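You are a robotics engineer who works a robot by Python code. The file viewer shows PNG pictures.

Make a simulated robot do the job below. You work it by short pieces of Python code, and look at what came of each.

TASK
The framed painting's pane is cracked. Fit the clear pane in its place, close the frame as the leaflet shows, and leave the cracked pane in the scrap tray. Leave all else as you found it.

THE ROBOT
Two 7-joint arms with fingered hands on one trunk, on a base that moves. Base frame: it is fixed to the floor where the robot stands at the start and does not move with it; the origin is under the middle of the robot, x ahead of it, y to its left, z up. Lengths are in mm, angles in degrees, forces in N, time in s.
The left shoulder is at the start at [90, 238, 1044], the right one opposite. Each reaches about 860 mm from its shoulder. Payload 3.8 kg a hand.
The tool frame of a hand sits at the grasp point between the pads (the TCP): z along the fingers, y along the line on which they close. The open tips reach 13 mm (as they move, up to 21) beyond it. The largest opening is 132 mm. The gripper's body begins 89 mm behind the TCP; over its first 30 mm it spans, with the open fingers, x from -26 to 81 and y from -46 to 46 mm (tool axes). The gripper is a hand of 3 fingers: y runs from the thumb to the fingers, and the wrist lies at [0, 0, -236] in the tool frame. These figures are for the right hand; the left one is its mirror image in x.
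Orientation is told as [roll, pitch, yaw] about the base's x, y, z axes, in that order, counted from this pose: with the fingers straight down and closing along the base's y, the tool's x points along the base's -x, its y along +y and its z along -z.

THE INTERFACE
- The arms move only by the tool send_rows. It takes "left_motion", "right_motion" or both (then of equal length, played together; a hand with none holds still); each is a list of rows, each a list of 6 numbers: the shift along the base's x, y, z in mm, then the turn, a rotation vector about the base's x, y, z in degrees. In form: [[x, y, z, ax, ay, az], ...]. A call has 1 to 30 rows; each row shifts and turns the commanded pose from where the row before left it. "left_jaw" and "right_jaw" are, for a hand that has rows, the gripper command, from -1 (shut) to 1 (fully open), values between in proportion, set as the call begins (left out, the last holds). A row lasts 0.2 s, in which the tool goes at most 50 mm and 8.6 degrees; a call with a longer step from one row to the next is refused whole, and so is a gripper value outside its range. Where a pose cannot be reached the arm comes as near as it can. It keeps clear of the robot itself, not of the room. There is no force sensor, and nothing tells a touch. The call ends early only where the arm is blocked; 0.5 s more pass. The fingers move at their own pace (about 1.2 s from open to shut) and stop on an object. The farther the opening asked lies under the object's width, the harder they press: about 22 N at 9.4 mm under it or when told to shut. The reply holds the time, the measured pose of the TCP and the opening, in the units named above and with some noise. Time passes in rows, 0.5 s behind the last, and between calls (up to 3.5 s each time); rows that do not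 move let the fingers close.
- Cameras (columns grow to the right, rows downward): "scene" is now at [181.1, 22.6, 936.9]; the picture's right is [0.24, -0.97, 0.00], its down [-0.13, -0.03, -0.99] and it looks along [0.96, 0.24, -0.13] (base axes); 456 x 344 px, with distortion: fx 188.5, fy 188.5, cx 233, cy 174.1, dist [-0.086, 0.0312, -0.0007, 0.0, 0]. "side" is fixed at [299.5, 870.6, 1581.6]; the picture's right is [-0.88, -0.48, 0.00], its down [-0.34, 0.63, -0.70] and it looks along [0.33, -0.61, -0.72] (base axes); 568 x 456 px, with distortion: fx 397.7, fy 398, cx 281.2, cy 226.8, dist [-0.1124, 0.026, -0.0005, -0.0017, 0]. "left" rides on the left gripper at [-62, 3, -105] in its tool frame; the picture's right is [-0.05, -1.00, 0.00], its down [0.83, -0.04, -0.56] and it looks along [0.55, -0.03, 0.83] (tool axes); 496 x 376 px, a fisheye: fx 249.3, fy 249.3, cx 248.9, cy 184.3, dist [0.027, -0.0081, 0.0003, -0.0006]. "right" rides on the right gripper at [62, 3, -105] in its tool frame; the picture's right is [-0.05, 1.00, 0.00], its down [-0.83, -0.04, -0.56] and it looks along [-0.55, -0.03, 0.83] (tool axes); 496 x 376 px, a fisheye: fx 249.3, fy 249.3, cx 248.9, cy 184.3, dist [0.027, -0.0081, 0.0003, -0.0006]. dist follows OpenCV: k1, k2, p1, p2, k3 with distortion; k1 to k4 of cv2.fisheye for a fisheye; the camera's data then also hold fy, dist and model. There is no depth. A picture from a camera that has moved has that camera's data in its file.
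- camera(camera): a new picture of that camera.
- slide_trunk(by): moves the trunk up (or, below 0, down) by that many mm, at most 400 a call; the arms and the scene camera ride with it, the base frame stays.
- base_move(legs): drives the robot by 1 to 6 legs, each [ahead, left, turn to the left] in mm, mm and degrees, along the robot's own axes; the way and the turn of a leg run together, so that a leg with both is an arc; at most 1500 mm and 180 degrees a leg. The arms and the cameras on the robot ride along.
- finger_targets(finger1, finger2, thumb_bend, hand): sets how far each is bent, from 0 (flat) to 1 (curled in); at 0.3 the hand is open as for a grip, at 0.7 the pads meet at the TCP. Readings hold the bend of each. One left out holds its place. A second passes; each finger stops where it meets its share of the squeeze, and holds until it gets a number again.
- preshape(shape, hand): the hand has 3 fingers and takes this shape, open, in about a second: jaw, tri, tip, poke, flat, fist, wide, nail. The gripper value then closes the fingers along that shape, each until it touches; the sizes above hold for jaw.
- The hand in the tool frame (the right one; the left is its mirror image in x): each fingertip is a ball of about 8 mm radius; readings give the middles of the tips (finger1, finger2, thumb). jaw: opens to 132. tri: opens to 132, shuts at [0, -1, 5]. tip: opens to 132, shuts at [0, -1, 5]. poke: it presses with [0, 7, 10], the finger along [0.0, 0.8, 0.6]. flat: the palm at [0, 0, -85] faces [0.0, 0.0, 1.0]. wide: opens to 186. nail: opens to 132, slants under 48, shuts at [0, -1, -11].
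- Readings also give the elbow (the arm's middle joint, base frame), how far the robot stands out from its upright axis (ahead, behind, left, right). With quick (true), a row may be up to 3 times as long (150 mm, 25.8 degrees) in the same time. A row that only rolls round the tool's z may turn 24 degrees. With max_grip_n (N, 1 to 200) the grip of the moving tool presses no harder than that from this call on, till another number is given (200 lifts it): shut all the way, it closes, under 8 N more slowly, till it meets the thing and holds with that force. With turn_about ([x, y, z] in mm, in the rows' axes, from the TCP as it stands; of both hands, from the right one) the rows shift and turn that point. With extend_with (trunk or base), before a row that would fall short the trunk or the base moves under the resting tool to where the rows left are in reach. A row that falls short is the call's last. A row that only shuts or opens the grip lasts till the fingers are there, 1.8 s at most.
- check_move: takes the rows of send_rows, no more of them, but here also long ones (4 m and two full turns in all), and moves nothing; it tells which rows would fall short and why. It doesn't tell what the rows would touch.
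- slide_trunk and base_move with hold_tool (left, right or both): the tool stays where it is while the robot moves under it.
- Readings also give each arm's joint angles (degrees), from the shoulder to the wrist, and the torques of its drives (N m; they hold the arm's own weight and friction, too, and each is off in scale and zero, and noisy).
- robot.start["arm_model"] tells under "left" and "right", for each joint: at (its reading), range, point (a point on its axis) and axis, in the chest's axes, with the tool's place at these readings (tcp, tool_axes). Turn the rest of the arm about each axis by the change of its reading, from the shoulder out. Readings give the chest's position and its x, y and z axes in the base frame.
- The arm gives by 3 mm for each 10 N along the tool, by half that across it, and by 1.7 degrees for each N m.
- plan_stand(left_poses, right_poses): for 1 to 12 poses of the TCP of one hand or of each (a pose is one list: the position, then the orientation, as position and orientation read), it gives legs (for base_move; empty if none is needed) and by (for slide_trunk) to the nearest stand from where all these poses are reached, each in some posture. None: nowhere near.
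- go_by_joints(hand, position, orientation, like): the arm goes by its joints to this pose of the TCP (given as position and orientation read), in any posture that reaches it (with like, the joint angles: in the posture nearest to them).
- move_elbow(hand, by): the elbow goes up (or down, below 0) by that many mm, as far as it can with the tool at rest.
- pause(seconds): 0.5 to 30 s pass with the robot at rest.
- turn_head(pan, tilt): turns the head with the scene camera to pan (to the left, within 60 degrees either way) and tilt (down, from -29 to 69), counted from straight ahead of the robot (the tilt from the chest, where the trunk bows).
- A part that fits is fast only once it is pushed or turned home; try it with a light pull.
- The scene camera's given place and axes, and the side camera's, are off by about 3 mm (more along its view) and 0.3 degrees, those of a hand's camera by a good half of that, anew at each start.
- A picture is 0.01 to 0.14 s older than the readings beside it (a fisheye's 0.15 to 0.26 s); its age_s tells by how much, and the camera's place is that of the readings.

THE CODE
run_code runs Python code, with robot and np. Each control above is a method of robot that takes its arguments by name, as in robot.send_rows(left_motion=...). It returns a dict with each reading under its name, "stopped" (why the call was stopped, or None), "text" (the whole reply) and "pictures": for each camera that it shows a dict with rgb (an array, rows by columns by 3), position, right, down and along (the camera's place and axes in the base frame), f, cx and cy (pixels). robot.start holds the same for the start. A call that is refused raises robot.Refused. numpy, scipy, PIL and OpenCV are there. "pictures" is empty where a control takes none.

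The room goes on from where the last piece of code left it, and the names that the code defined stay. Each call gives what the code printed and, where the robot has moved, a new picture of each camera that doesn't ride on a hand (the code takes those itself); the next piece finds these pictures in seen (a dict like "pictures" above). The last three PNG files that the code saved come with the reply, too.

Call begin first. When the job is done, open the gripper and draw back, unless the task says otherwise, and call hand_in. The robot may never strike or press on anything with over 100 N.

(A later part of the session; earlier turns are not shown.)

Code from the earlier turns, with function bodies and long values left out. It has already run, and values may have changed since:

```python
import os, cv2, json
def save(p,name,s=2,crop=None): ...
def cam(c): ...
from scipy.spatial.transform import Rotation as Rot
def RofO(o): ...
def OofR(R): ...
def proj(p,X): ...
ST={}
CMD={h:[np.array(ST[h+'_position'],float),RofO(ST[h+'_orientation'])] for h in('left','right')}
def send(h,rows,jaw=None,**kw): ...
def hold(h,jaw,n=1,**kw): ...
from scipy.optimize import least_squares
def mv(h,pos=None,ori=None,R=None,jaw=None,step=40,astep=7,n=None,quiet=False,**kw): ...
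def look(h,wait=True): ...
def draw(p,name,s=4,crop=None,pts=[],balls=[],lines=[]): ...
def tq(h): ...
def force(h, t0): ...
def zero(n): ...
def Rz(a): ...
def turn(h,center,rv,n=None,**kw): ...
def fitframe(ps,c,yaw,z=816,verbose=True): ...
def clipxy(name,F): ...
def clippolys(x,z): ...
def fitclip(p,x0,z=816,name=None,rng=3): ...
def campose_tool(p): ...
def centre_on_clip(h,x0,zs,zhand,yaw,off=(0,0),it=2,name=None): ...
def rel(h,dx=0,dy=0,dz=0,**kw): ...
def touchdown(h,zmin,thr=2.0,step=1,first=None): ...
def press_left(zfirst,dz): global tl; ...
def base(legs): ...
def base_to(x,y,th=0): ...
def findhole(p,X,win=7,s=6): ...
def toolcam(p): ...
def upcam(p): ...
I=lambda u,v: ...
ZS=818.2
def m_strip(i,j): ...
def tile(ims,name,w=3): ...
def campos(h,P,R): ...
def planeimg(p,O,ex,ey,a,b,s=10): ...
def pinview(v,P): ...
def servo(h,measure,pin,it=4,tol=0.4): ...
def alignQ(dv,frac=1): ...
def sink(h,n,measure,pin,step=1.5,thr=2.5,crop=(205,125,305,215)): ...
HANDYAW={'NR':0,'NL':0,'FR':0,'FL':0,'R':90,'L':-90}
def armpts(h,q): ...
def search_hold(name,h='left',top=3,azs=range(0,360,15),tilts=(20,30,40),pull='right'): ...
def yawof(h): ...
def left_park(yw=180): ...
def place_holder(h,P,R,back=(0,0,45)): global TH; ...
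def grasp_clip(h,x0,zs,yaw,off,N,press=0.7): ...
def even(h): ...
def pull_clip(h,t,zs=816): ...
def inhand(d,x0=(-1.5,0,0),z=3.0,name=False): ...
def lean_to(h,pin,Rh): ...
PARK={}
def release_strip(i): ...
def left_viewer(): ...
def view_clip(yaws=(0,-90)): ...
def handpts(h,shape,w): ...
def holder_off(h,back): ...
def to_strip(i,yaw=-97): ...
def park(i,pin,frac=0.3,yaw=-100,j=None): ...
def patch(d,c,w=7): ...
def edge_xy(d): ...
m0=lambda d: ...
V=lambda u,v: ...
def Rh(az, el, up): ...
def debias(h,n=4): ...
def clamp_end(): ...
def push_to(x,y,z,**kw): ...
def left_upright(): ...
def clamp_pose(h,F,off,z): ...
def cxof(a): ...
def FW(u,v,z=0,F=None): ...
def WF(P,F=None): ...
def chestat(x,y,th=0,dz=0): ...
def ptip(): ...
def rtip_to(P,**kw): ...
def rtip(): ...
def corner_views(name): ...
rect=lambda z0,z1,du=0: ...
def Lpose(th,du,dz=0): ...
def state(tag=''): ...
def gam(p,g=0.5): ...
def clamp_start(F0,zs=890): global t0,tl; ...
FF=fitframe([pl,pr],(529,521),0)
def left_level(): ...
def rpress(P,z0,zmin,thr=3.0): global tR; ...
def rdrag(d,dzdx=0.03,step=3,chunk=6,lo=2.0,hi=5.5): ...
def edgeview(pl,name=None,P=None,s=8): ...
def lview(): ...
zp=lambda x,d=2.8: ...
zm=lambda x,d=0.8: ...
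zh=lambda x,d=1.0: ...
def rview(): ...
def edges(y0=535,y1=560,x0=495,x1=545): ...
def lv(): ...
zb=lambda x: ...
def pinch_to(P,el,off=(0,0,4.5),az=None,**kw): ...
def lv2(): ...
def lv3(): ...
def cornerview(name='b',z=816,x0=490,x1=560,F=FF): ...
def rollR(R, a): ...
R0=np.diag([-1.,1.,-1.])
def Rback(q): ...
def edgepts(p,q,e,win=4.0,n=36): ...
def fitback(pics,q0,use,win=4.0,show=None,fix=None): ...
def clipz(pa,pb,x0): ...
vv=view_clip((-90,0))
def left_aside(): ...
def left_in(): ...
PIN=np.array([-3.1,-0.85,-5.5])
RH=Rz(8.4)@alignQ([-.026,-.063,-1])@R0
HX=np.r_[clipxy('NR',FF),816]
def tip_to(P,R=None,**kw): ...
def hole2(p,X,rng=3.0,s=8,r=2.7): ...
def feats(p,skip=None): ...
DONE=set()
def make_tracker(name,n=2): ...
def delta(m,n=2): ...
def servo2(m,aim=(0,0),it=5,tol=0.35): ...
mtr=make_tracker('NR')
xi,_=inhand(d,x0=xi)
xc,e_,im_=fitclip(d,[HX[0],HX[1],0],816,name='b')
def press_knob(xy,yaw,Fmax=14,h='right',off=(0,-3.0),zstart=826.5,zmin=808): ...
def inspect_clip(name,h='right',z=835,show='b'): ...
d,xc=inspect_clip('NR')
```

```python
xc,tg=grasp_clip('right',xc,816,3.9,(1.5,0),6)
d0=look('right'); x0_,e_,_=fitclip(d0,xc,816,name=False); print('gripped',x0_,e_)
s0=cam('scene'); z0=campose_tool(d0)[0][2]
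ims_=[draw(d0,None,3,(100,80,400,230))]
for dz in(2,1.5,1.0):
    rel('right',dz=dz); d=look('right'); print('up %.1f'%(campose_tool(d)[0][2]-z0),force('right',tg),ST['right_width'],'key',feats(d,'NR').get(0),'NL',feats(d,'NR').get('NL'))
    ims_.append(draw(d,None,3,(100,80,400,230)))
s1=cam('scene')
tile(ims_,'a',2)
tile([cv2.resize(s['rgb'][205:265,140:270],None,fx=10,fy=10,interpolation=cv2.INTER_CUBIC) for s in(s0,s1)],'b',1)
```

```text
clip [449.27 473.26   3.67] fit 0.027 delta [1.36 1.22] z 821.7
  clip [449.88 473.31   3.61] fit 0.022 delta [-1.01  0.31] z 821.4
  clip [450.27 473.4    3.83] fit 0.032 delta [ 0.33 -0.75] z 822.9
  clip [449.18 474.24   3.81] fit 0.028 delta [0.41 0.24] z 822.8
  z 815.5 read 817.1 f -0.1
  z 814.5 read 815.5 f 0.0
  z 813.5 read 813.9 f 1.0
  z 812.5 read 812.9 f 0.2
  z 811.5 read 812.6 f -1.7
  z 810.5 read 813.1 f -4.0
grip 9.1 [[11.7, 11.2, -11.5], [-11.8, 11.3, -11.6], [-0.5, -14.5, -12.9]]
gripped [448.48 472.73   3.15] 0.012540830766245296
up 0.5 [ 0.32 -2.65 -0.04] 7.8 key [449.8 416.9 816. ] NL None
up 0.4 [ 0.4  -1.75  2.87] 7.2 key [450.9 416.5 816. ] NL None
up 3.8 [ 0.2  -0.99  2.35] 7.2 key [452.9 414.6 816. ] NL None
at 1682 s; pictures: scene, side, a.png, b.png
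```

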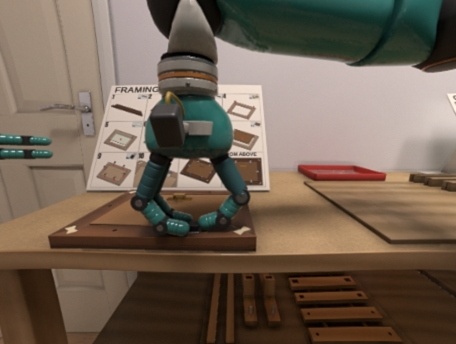

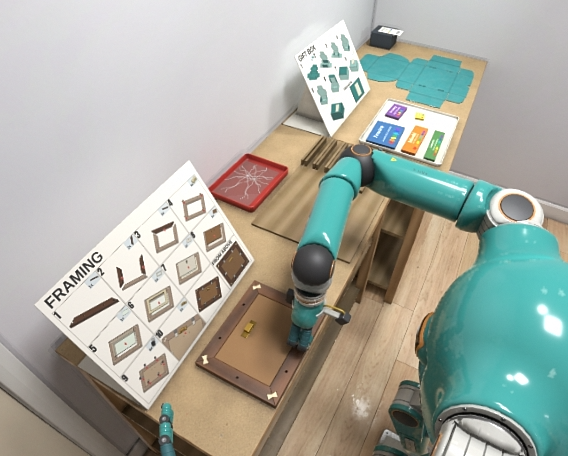

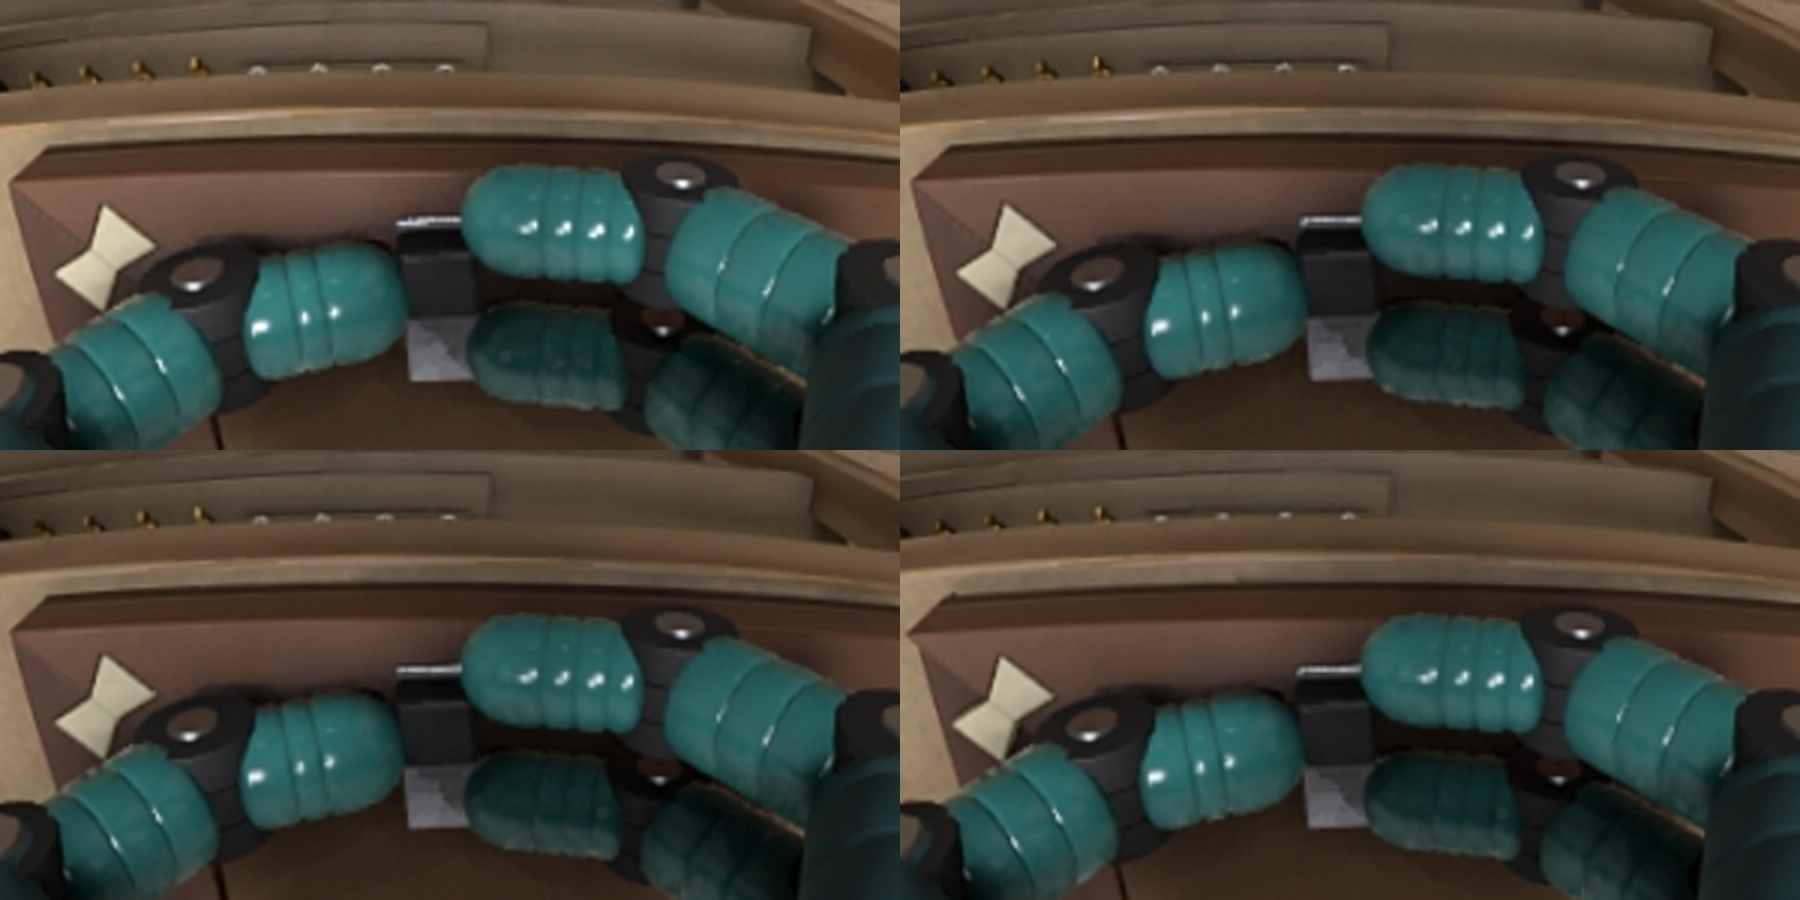

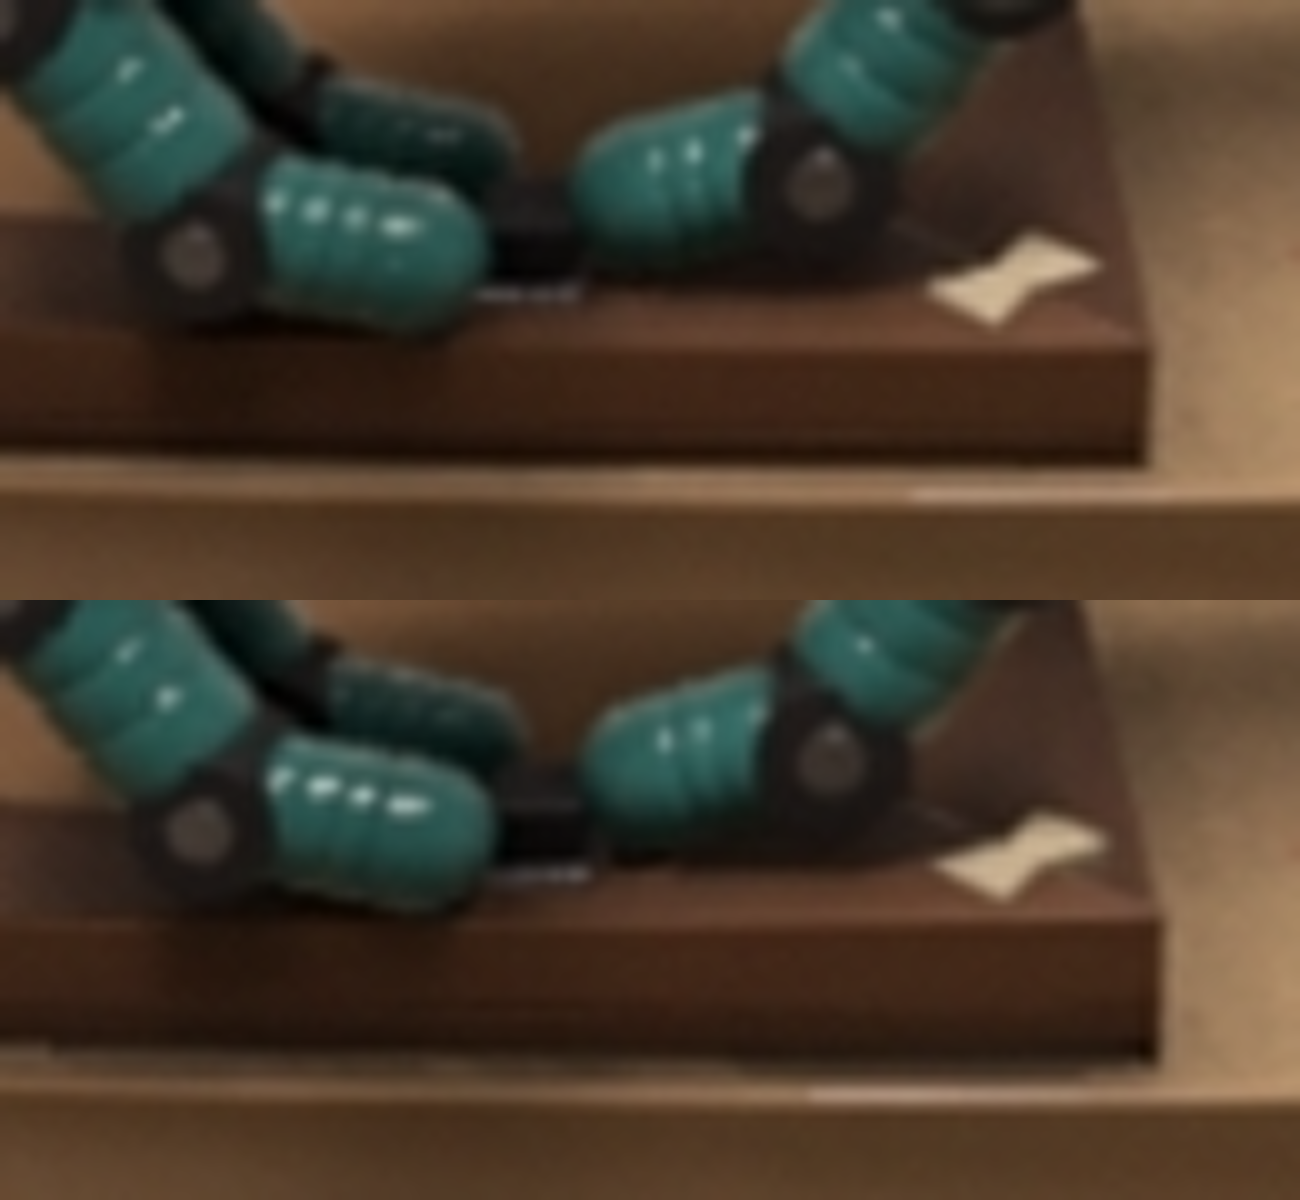

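```python
rel('right',dz=-2,step=1);rel('right',dz=-1.5,step=1); print(force('right',tg))
hold('right',-0.78,1); hold('right',-0.62,1)
rel('right',dz=8,step=3)
DONE.add('NR')
d,xc=inspect_clip('NR',z=850); save(d,'a',3)
save(cam('scene'),'b',6,(30,170,280,270))
```

```text
[ 0.13 -0.47 -2.21]
frame [527.17 521.33   0.43] n 3 res [-0.   0.4 -0.2 -0.2  0.3 -0.3]
NR clip [448.37 472.41   4.08] fit 0.017 off along/across [-0.17 -0.32] yaw err 3.6
at 1689 s; pictures: scene, side, a.png, b.png
```

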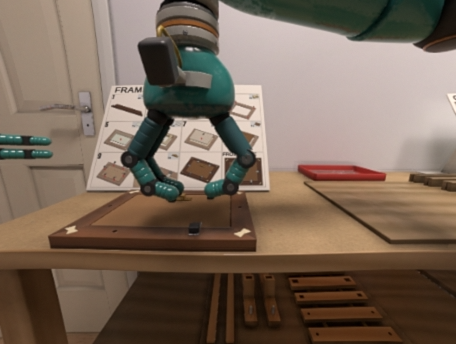

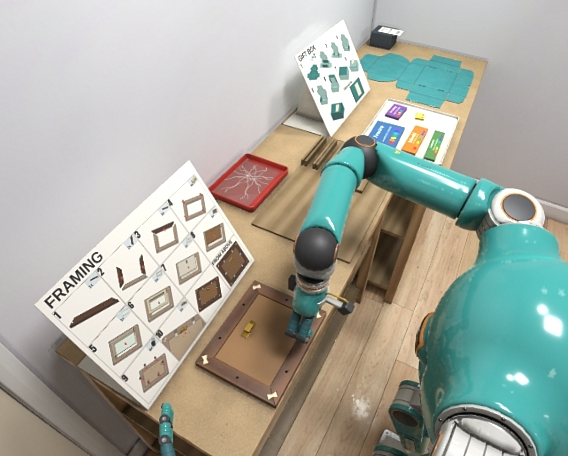

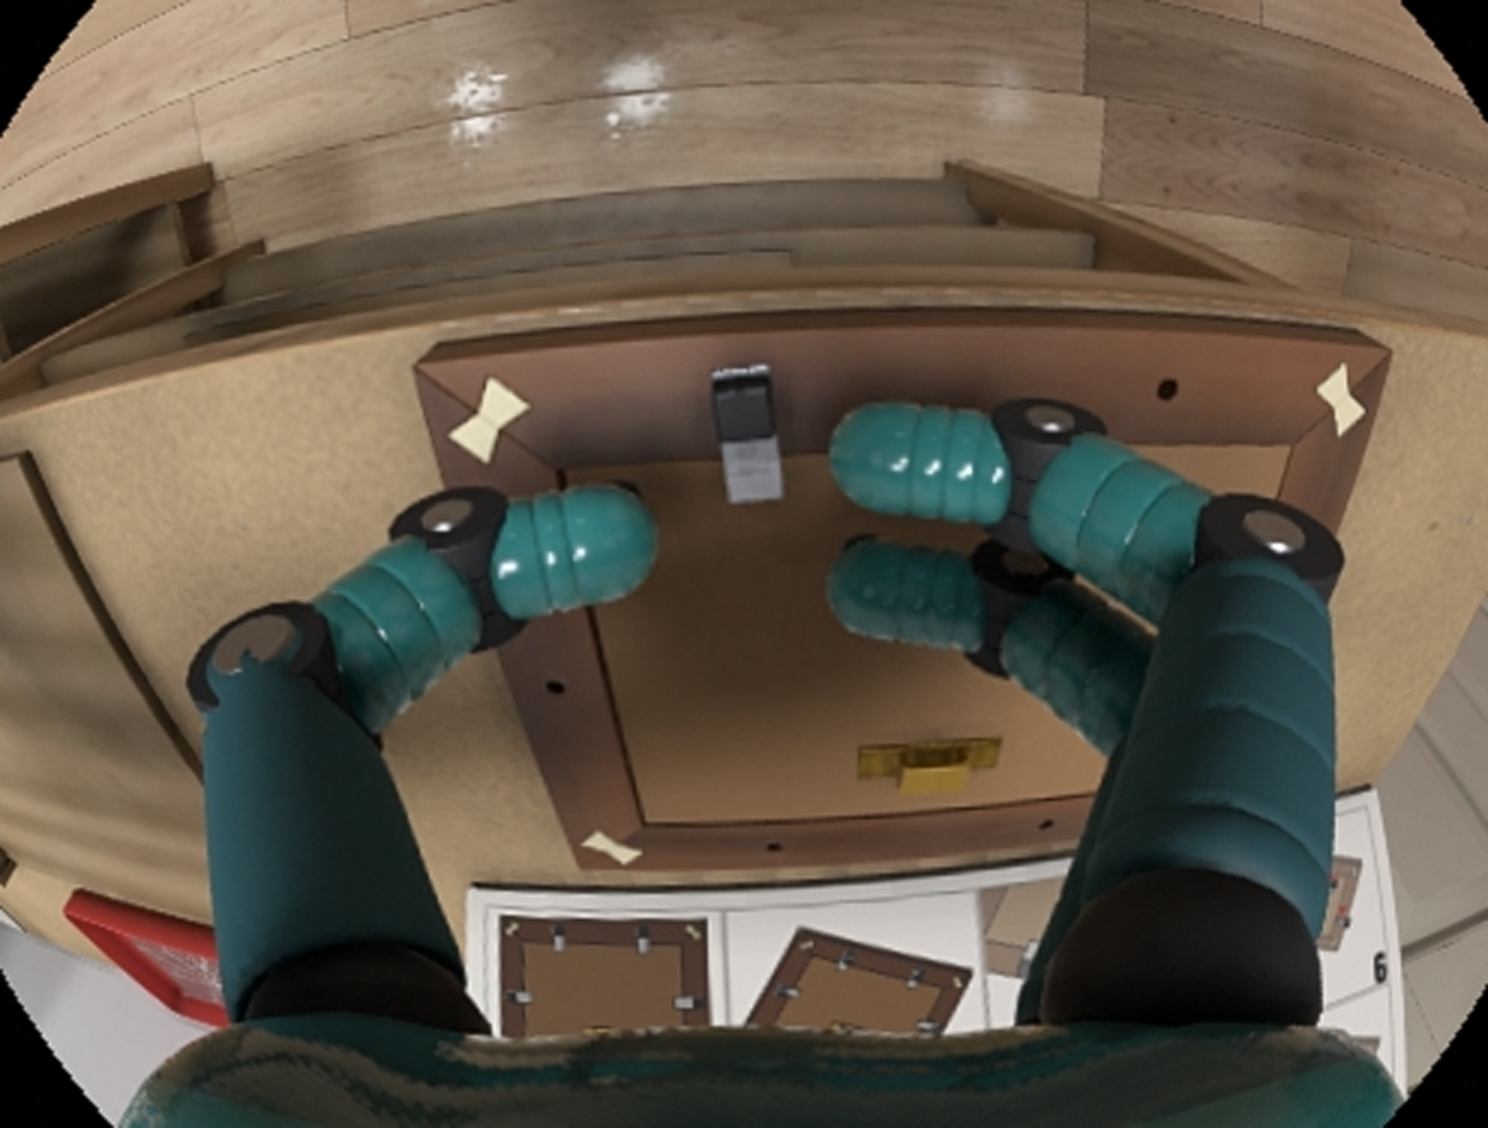

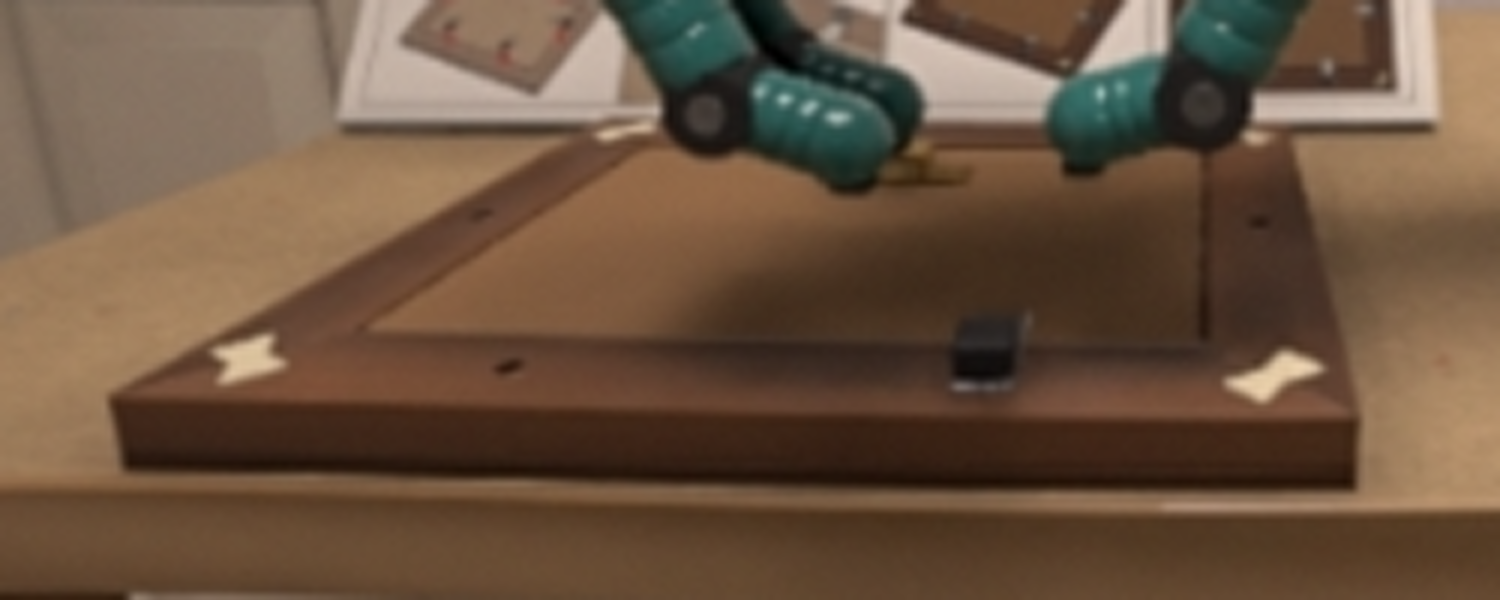

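```python
def fetch(i):
    global xi,vv
    mv('right',np.r_[CMD['right'][0][:2],880],quiet=True,step=15)
    y0=yawof('right');print('yaw',y0,ST['right_joint angles'])
    mv('right',[500,330,930],quiet=True,step=35,jaw=-0.62)
    if y0>45 and ST['right_joint angles'][6]<0: mv('right',ori=[0,0,0],quiet=True,astep=8)
    mv('right',[527,PARK[i][1]+30,880],[0,0,PARK[i][2]],quiet=True,step=35,astep=8)
    mv('right',[527,PARK[i][1],850],quiet=True,step=15)
    xc,tg=grasp_clip('right',PARK[i],ZS,PARK[i][2],(1.5,0),6)
    rel('right',dz=8,step=2);rel('right',dz=14,step=4); print(ST['right_width'],ST['right_fingertips'])
    d1=look('right'); xi,_=inhand(d1,x0=(-1.5,0,-7)); draw(d1,'a',6,(195,110,305,230))
    assert ST['right_width']>4
def show():
    global xi,vv
    rel('right',dz=60,step=20)
    mv('right',[473,300,975],step=35,quiet=True)
    left_in()
    vv=view_clip((-90,0))
    xi,_=inhand(vv[-1][1],x0=xi); xi,_=inhand(vv[0][1],x0=xi)
    left_aside()
fetch(1); show()
```

```text
yaw 0.0 [120.8, 35.8, -69.7, 110.1, 97.2, -93.8, 11.1]
  clip [527.51 -82.08 -90.61] fit 0.028 delta [0.85 0.26] z 822.4
  clip [527.5  -81.99 -90.34] fit 0.036 delta [-0.32 -0.45] z 823.8
  z 817.7 read 819.1 f 0.3
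  z 816.7 read 816.0 f -0.9
  z 815.7 read 815.9 f -2.8
grip 8.3 [[11.5, 10.9, -11.1], [-12.3, 11.1, -10.9], [0.2, -13.8, -11.9]]
7.0 [[11.5, 10.9, -11.1], [-12.3, 11.1, -10.9], [-0.3, -12.7, -13.8]]
  in hand [-0.77 -1.07 -0.62] fit 0.141
yaw -90 right of picture in tool-up [-0.02 -1.    0.  ]
yaw 0 right of picture in tool-up [-1.    0.01 -0.  ]
  in hand [-1.76 -1.6  -0.69] fit 0.017
  in hand [-1.5  -1.9   1.32] fit 0.035
at 1718 s; pictures: scene, side, a.png, b.png
```

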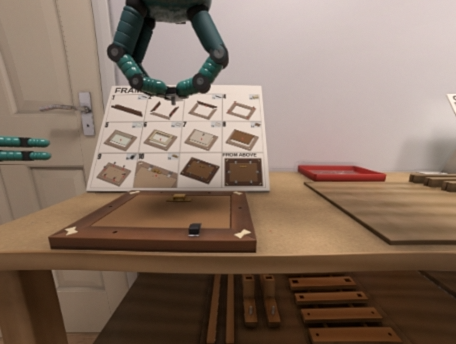

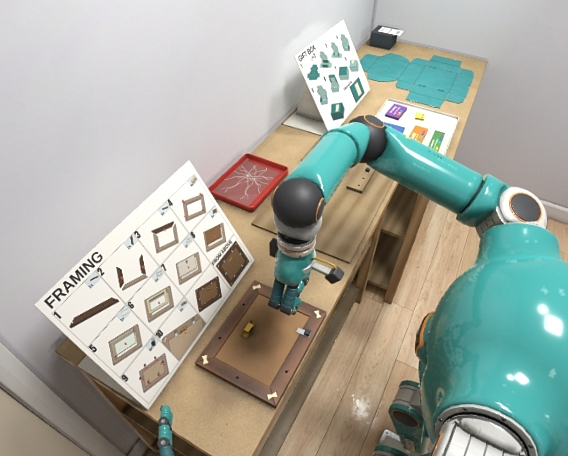

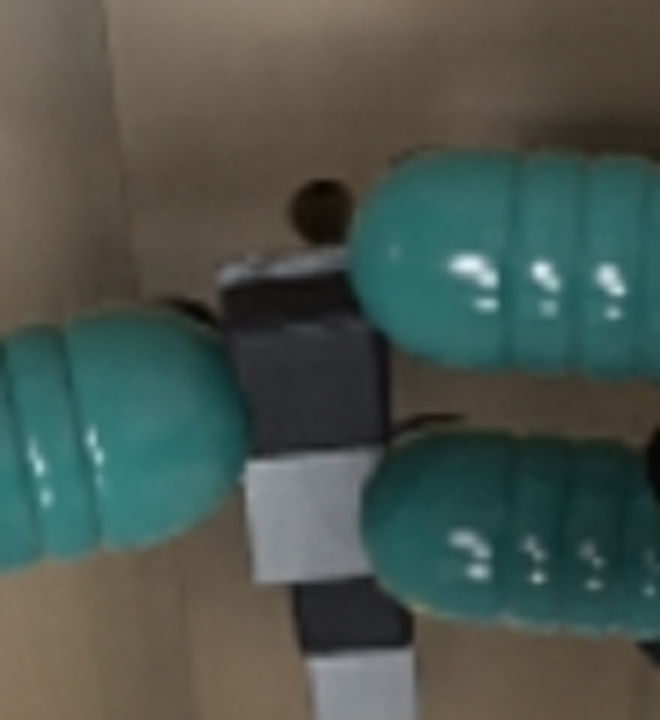

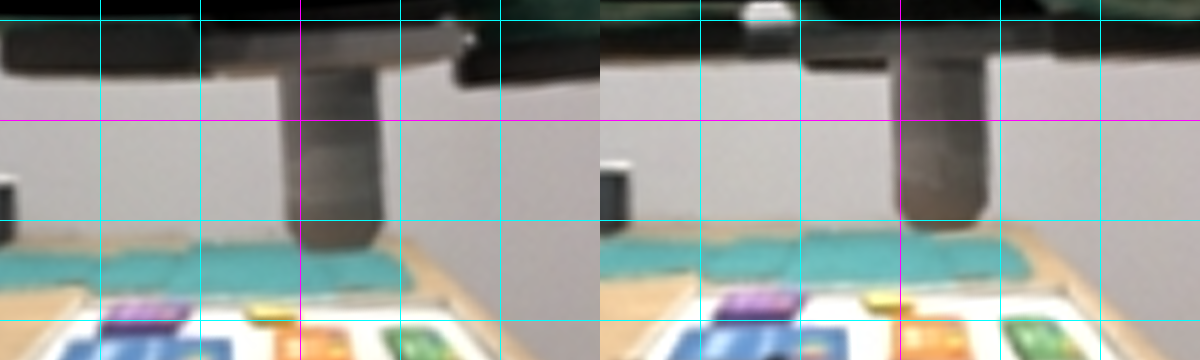

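```python
def insert(name,pin,tilt,clipyaw,lean=1.0,n=12):
    global PIN,mtr,HX,RH
    PIN=np.array(pin,float)
    RH=Rz(HANDYAW[name]+FF[2]-clipyaw)@alignQ([tilt[0],tilt[1],-1],lean)@R0
    HX=np.r_[clipxy(name,FF),816]
    tip_to(HX+[0,0,60],RH,step=30,astep=8); tip_to(HX+[0,0,20],step=10)
    mtr=make_tracker(name)
    dl,z=servo2(mtr,it=1,tol=.8)
    rel('right',dz=816+6-z,step=4); dl,z=servo2(mtr,it=1,tol=.6)
    rel('right',dz=816+2-z,step=2); dl,z=servo2(mtr)
    tip_,f_=sink('right',n,mtr,PIN,step=1.0,thr=2.6)
    d=look('right'); inhand(d,x0=xi)
    return tip_
FF[:]=[528.0,521.0,0.35]
insert('NL',[-2.15,-2.4,-6.0],(-.015,-.045),0.0)
```

```text
hole [449.27 568.08 816.  ] cc 0.87 []
  hole [449.15 568.08 816.  ] cc 0.87 []
Traceback (most recent call last):
  File "code242", line 15, in <module>
    insert('NL',[-2.15,-2.4,-6.0],(-.015,-.045),0.0)
    ~~~~~~^^^^^^^^^^^^^^^^^^^^^^^^^^^^^^^^^^^^^^^^^^
  File "code242", line 8, in insert
    dl,z=servo2(mtr,it=1,tol=.8)
         ~~~~~~^^^^^^^^^^^^^^^^^
  File "code234", line 21, in servo2
    dl,z,d=delta(m);dl=dl+aim;print('  delta',dl,'tip z %.1f'%z)
           ~~~~~^^^
  File "code234", line 17, in delta
    d=look('right');P,R=campose_tool(d);tip=P+R@R0@PIN;out.append(m(d)[:2]-tip[:2]);zs.append(tip[2])
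                                                                  ~~~~~~~~^~~~~~~~
ValueError: operands could not be broadcast together with shapes (0,) (2,)
at 1723 s; pictures: scene, side
```

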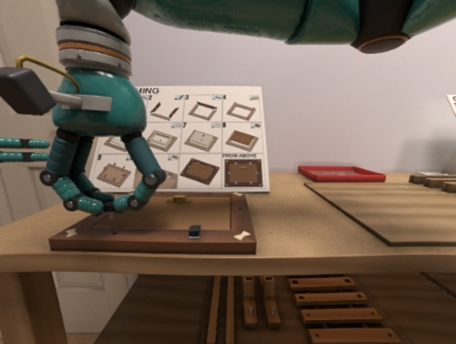

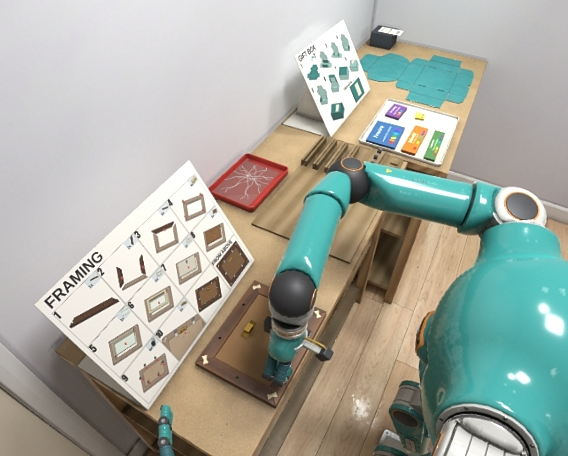

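```python
d=look('right'); save(d,'a',3); print(feats(d,'NL'))
```

```text
{'FR': array([607.98, 473.67, 816.  ]), 'FL': array([608.27, 569.67, 816.  ]), 0: array([450.7, 416.7, 816. ]), 2: array([607.3, 625.6, 816. ])}
at 1723 s; pictures: scene, side, a.png
```

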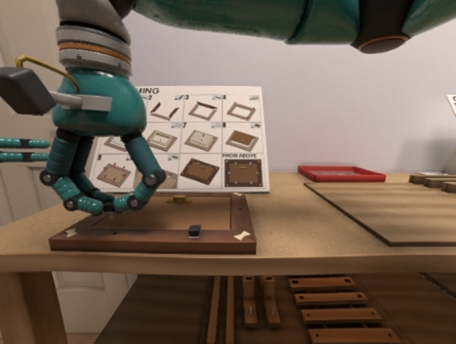

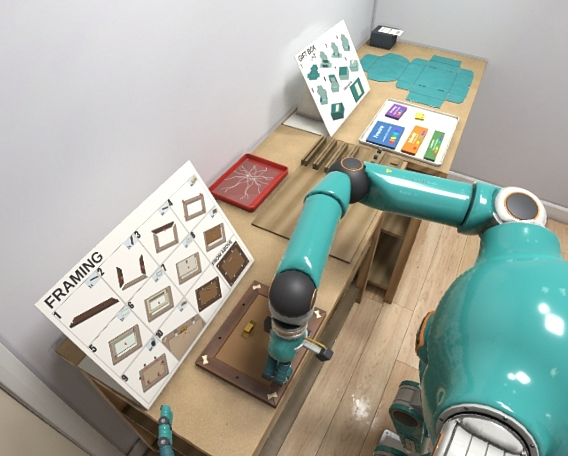

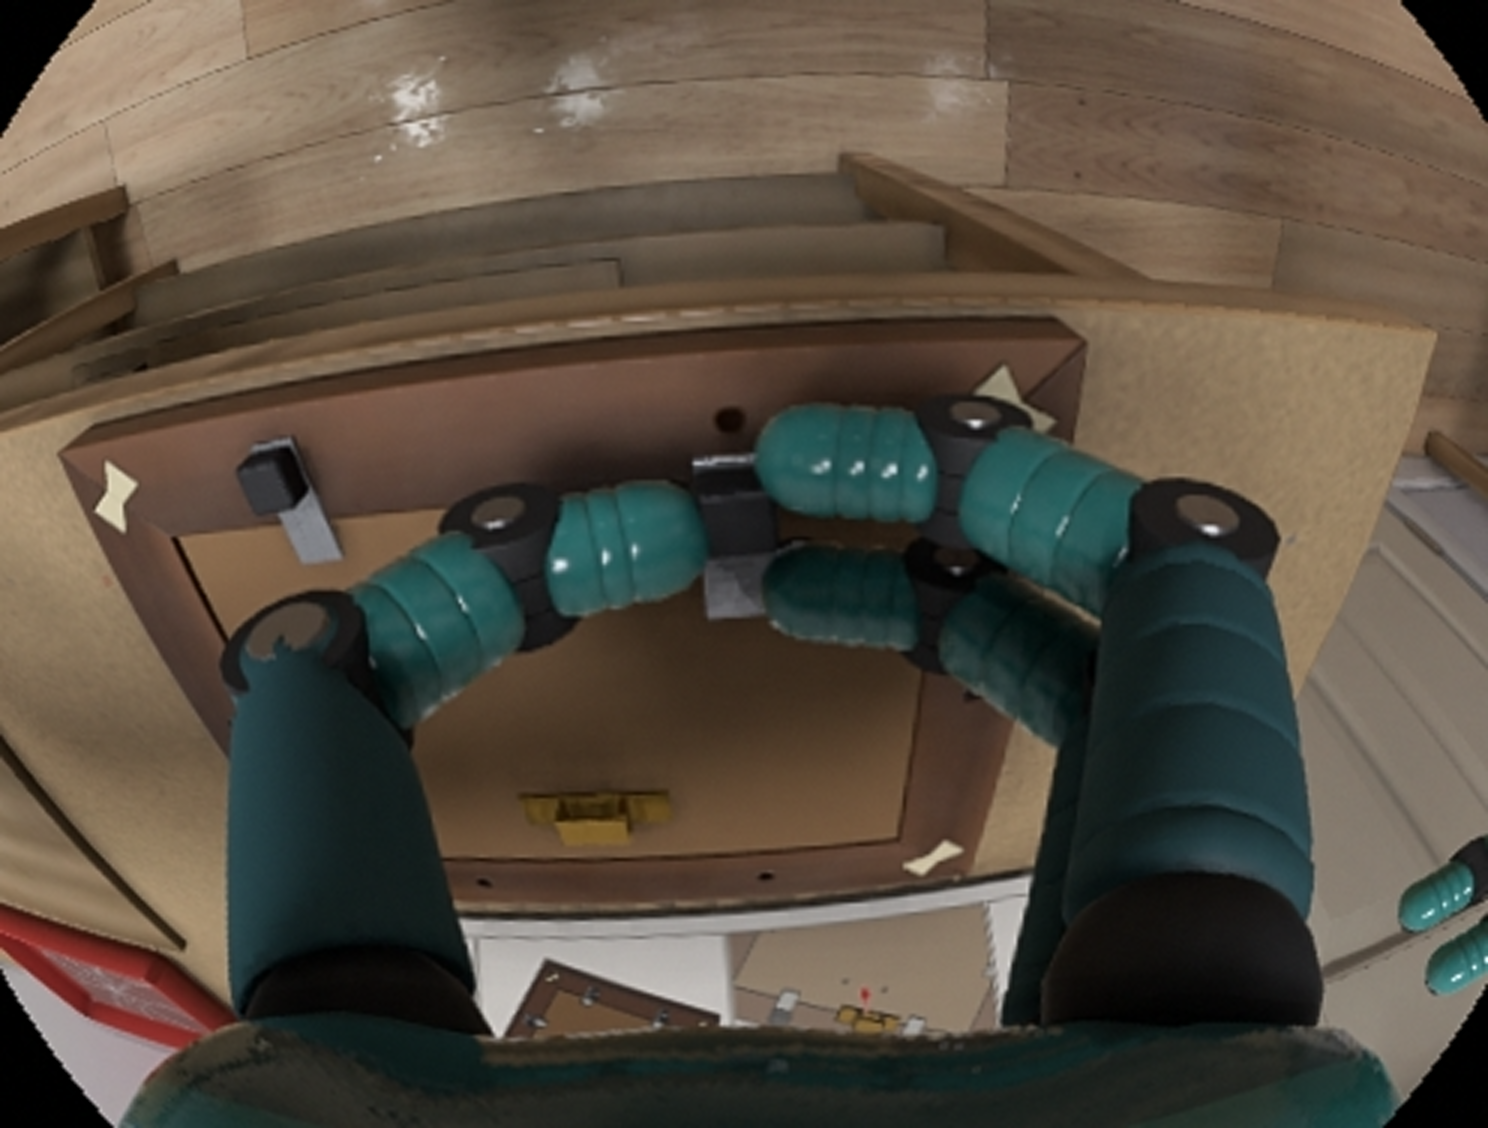

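```python
def shifted(p,x):
    q=dict(p);Q=Rot.from_rotvec(x[3:6],degrees=True).as_matrix();q['position']=np.array(p['position'])+x[:3]
    for k in('right','down','along'): q[k]=Q@p[k]
    return q
def make_tracker(name,n=2):
    X=np.r_[clipxy(name,FF),816];ref={};hs=[]
    for i in range(n):
        d=look('right');Y,c=hole2(d,X);f_=feats(d,name);hs.append(Y)
        for k,v in f_.items(): ref.setdefault(k,[]).append(v-Y)
        print('  hole',Y,'cc %.2f'%c,list(f_)); assert c>0.7
    H=np.mean(hs,0);ref={k:H+np.mean(v,0) for k,v in ref.items()}
    def m(d):
        f_=feats(d,name);ks=[k for k in ref if k in f_]
        uv=proj(d,np.array([f_[k] for k in ks]));W=np.array([ref[k] for k in ks])
        s=least_squares(lambda x:np.r_[((proj(shifted(d,x),W)-uv)/0.25).ravel(),x[:2]/3,x[2]/0.7,x[3:]/0.12],np.zeros(6),loss='soft_l1')
        P,R=campose_tool(d);tip=P+R@R0@PIN
        tipc=d['position']+s.x[:3]+Rot.from_rotvec(s.x[3:],degrees=True).apply(tip-d['position'])
        m.n=len(ks)
        return H-(tipc-tip)
    return m
def insert2(name,n=12):
    global mtr
    mtr=make_tracker(name)
    dl,z=servo2(mtr,it=1,tol=.8)
    rel('right',dz=816+6-z,step=4); dl,z=servo2(mtr,it=1,tol=.6)
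    rel('right',dz=816+2-z,step=2); dl,z=servo2(mtr); print('landmarks',mtr.n)
    tip_,f_=sink('right',n,mtr,PIN,step=1.0,thr=2.6)
    d=look('right'); inhand(d,x0=xi)
    return tip_
def hover(name,pin,tilt,clipyaw,lean=1.0):
    global PIN,HX,RH
    PIN=np.array(pin,float)
    RH=Rz(HANDYAW[name]+FF[2]-clipyaw)@alignQ([tilt[0],tilt[1],-1],lean)@R0
    HX=np.r_[clipxy(name,FF),816]
    tip_to(HX+[0,0,60],RH,step=30,astep=8); tip_to(HX+[0,0,20],step=10)
insert2('NL')
```

```text
hole [449.27 568.08 816.  ] cc 0.85 ['FR', 'FL', 0, 2]
  hole [449.27 568.08 816.  ] cc 0.86 ['FR', 'FL', 0, 2]
  delta [1.2 0.3] tip z 836.5
  delta [0.22 0.3 ] tip z 836.4
  delta [0.16 0.62] tip z 822.0
  delta [ 0.06 -0.46] tip z 822.1
  delta [-0.   -0.37] tip z 817.8
  delta [-0.01 -0.31] tip z 817.8
landmarks 3
  cmd 822.7 tipz 816.5 f [-0.17  0.83 -0.91] w 6.1 dl [-0.06 -0.47 -2.08]
  cmd 821.7 tipz 815.2 f [ 0.17  0.89 -0.97] w 6.1 dl [-0.1   0.55  0.2 ]
  cmd 820.7 tipz 814.6 f [-0.1   0.49 -1.61] w 6.1 dl [0.04 0.13 0.7 ]
  cmd 819.7 tipz 814.5 f [-0.26 -0.01 -0.66] w 6.1 dl [-0.03 -0.07  1.56]
  cmd 818.7 tipz 812.7 f [ 0.    0.57 -1.16] w 6.1 dl [0.11 0.04 1.76]
  cmd 817.7 tipz 812.4 f [-0.12  0.55 -0.91] w 6.1 dl [ 0.06 -0.02  2.88]
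  cmd 816.7 tipz 811.3 f [-0.03 -1.77 -0.46] w 6.1 dl [0.18 0.27 3.93]
  cmd 815.7 tipz 809.8 f [ 0.01 -0.1  -0.78] w 5.6 dl [0.09 0.33 5.01]
  cmd 814.7 tipz 809.4 f [-0.04 -0.27 -0.26] w 5.4 dl [0.12 0.65 6.04]
  cmd 813.7 tipz 808.3 f [-0.13  0.29 -1.72] w 5.4 dl [-0.32  0.4   7.53]
  cmd 812.7 tipz 808.0 f [-0.13  0.75 -2.6 ] w 5.5 dl [-0.12  0.63  8.15]
  in hand [-1.4  -1.36 10.45] fit 0.012
at 1739 s; pictures: scene, side, a.png
```

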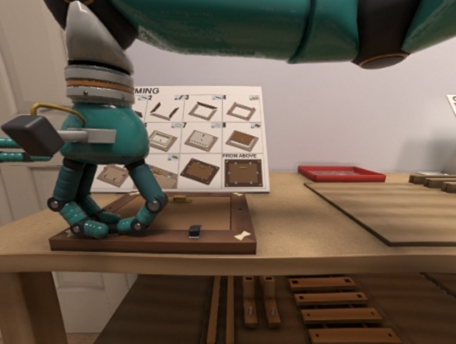

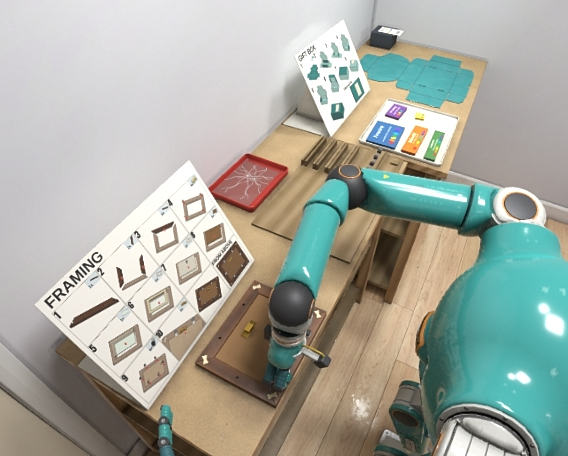

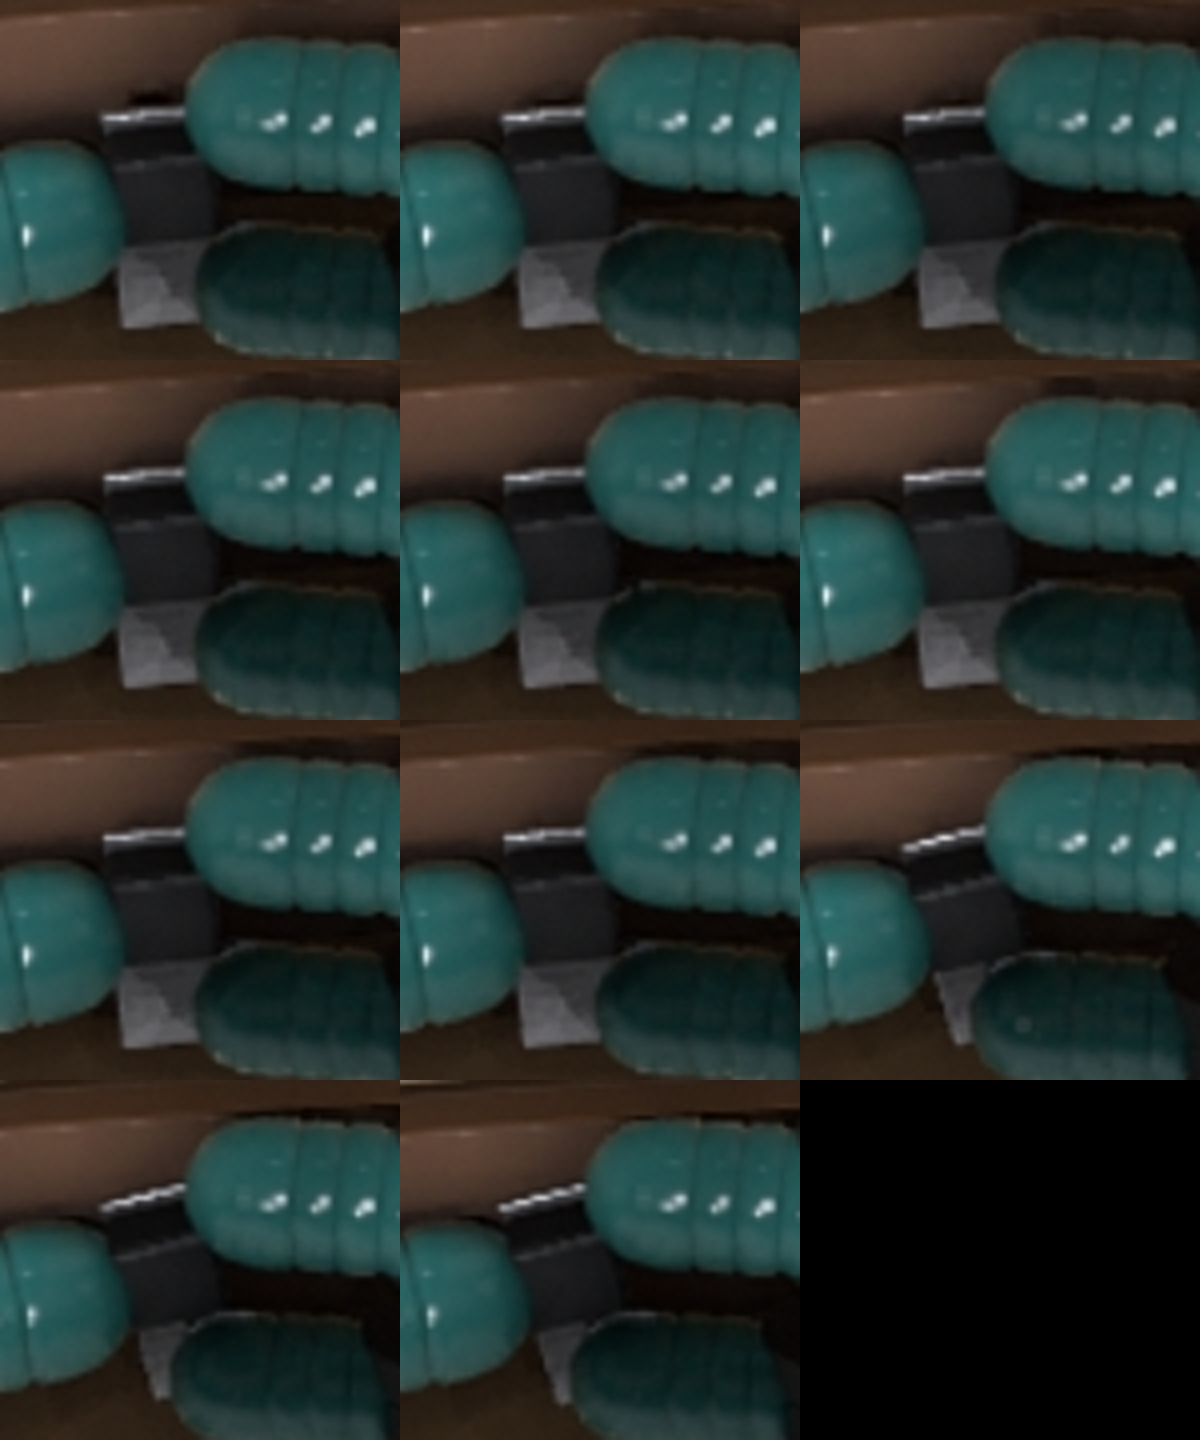

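```python
def clipstate(name):
    d=look('right');P,R=campose_tool(d);tip=P+R@R0@PIN;T=mtr(d);x_,e_,_=fitclip(upcam(d),xi,3.0,name=False,rng=1.5)
    Fr=fitframe([d],FF[:2],FF[2],verbose=False)
    yw=(OofR(R)[2]+x_[2]-HANDYAW[name]-Fr[2]+180)%360-180
    print('  depth %.1f'%(T-tip)[2],'dl',(T-tip)[:2],'inhand',x_,'%.3f'%e_,'frame',Fr,'yaw err %.1f'%yw,'w',ST['right_width'])
    return d,x_,yw,tip
xi=np.array([-1.4,-1.36,10.45]); tq0=tq('right')
rel('right',dz=2.8,step=1.5); d,xi,yw,tip_=clipstate('NL'); ims_=[draw(d,None,3,(100,80,400,230))]
turn('right',CMD['right'][0]+CMD['right'][1]@R0@PIN,[0,0,-3],n=3); d,xi,yw,tip_=clipstate('NL'); ims_.append(draw(d,None,3,(100,80,400,230)))
tile(ims_,'a',2)
```

```text
depth 5.8 dl [-0.08  0.16] inhand [-1.56 -1.58 12.21] 0.011 frame [528.7  521.     0.46] yaw err 12.1 w 5.4
  depth 5.9 dl [-0.31  0.16] inhand [-1.55 -1.52 11.91] 0.013 frame [529.2  520.7    0.42] yaw err 8.7 w 5.4
at 1742 s; pictures: scene, side, a.png
```

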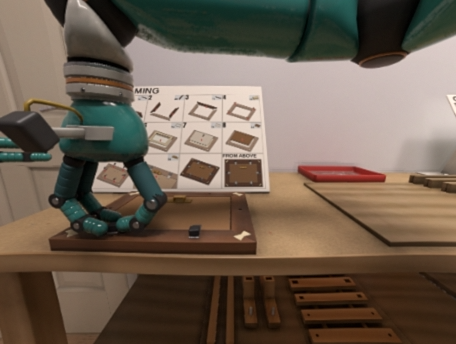

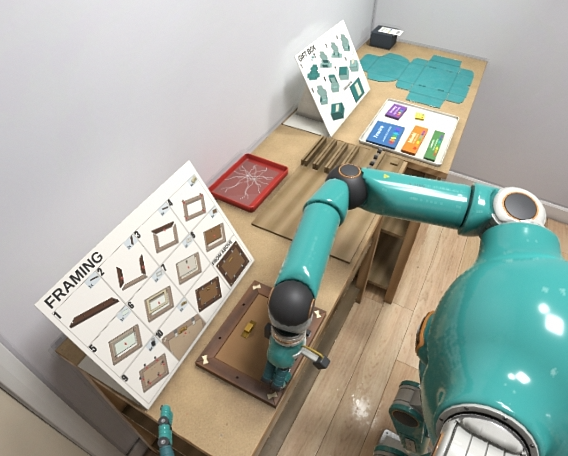

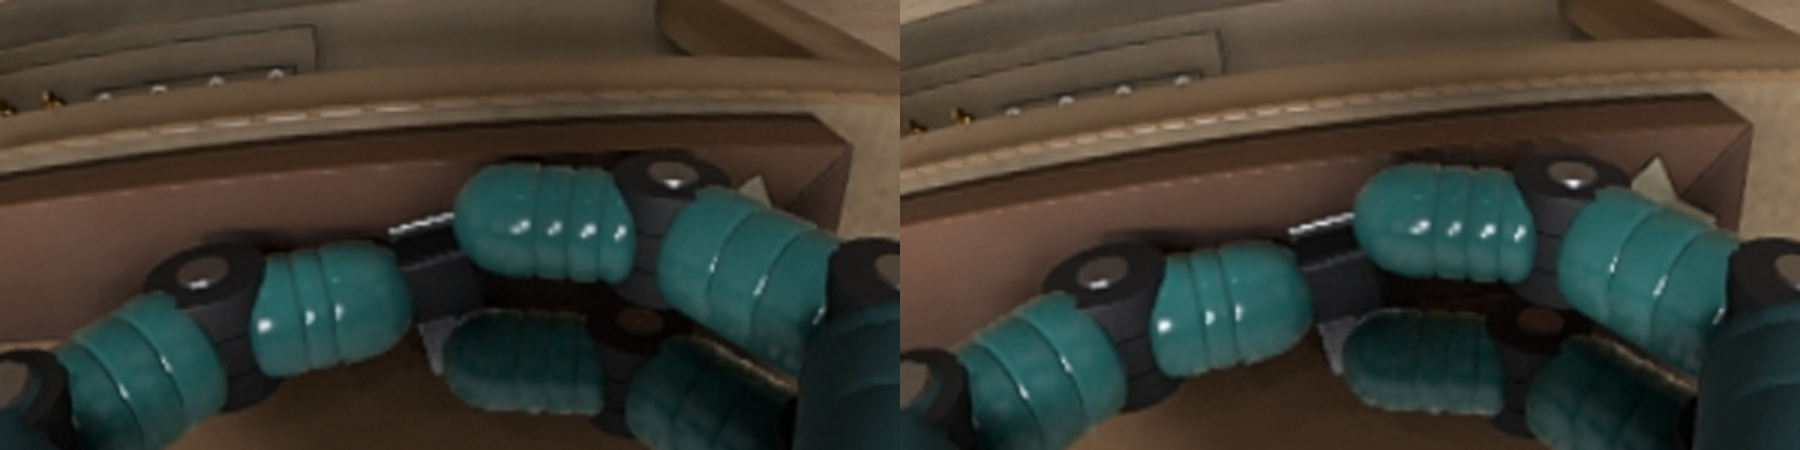

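```python
def square(name,aim=0):
    global xi
    for i in range(3):
        d,xi,yw,tip_=clipstate(name)
        if abs(yw-aim)<1.0: break
        turn('right',CMD['right'][0]+CMD['right'][1]@R0@PIN,[0,0,aim-yw],n=max(2,int(abs(yw-aim)/1.5)))
square('NL')
tip_,f_=sink('right',5,mtr,PIN,step=1.0,thr=2.6)
d,xi,yw,tip_=clipstate('NL')
rel('right',dz=1.2)
hold('right',-0.78,1); hold('right',-0.62,1)
rel('right',dz=8,step=3)
d,xc=inspect_clip('NL')
```

```text
depth 5.9 dl [-0.35  0.19] inhand [-1.56 -1.53 11.92] 0.012 frame [529.2  520.65   0.44] yaw err 8.7 w 5.4
  depth 6.9 dl [0.1  0.59] inhand [-1.48 -1.14 10.5 ] 0.019 frame [526.95 521.93   0.64] yaw err -1.7 w 5.4
  depth 5.9 dl [0.3  0.74] inhand [-1.54 -1.12 10.7 ] 0.015 frame [527.9  521.05   0.11] yaw err 0.9 w 5.4
  cmd 814.5 tipz 809.9 f [ 0.04  1.47 -1.87] w 5.4 dl [0.17 0.79 6.63]
  cmd 813.5 tipz 808.1 f [-0.05  1.04 -1.13] w 5.4 dl [0.04 0.7  7.41]
  cmd 812.5 tipz 807.8 f [-0.29  1.09 -2.76] w 5.5 dl [0.09 0.6  8.25]
  depth 8.5 dl [0.1  0.69] inhand [-1.25 -1.46 11.92] 0.015 frame [527.76 520.43   0.68] yaw err 1.5 w 5.5
frame [529.2  521.05   0.38] n 2 res [ 0.4  0.5 -0.4 -0.5]
NL clip [449.67 567.85  -2.74] fit 0.022 off along/across [-0.22 -0.67] yaw err -3.1
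at 1752 s; pictures: scene, side, a.png, b.png
```

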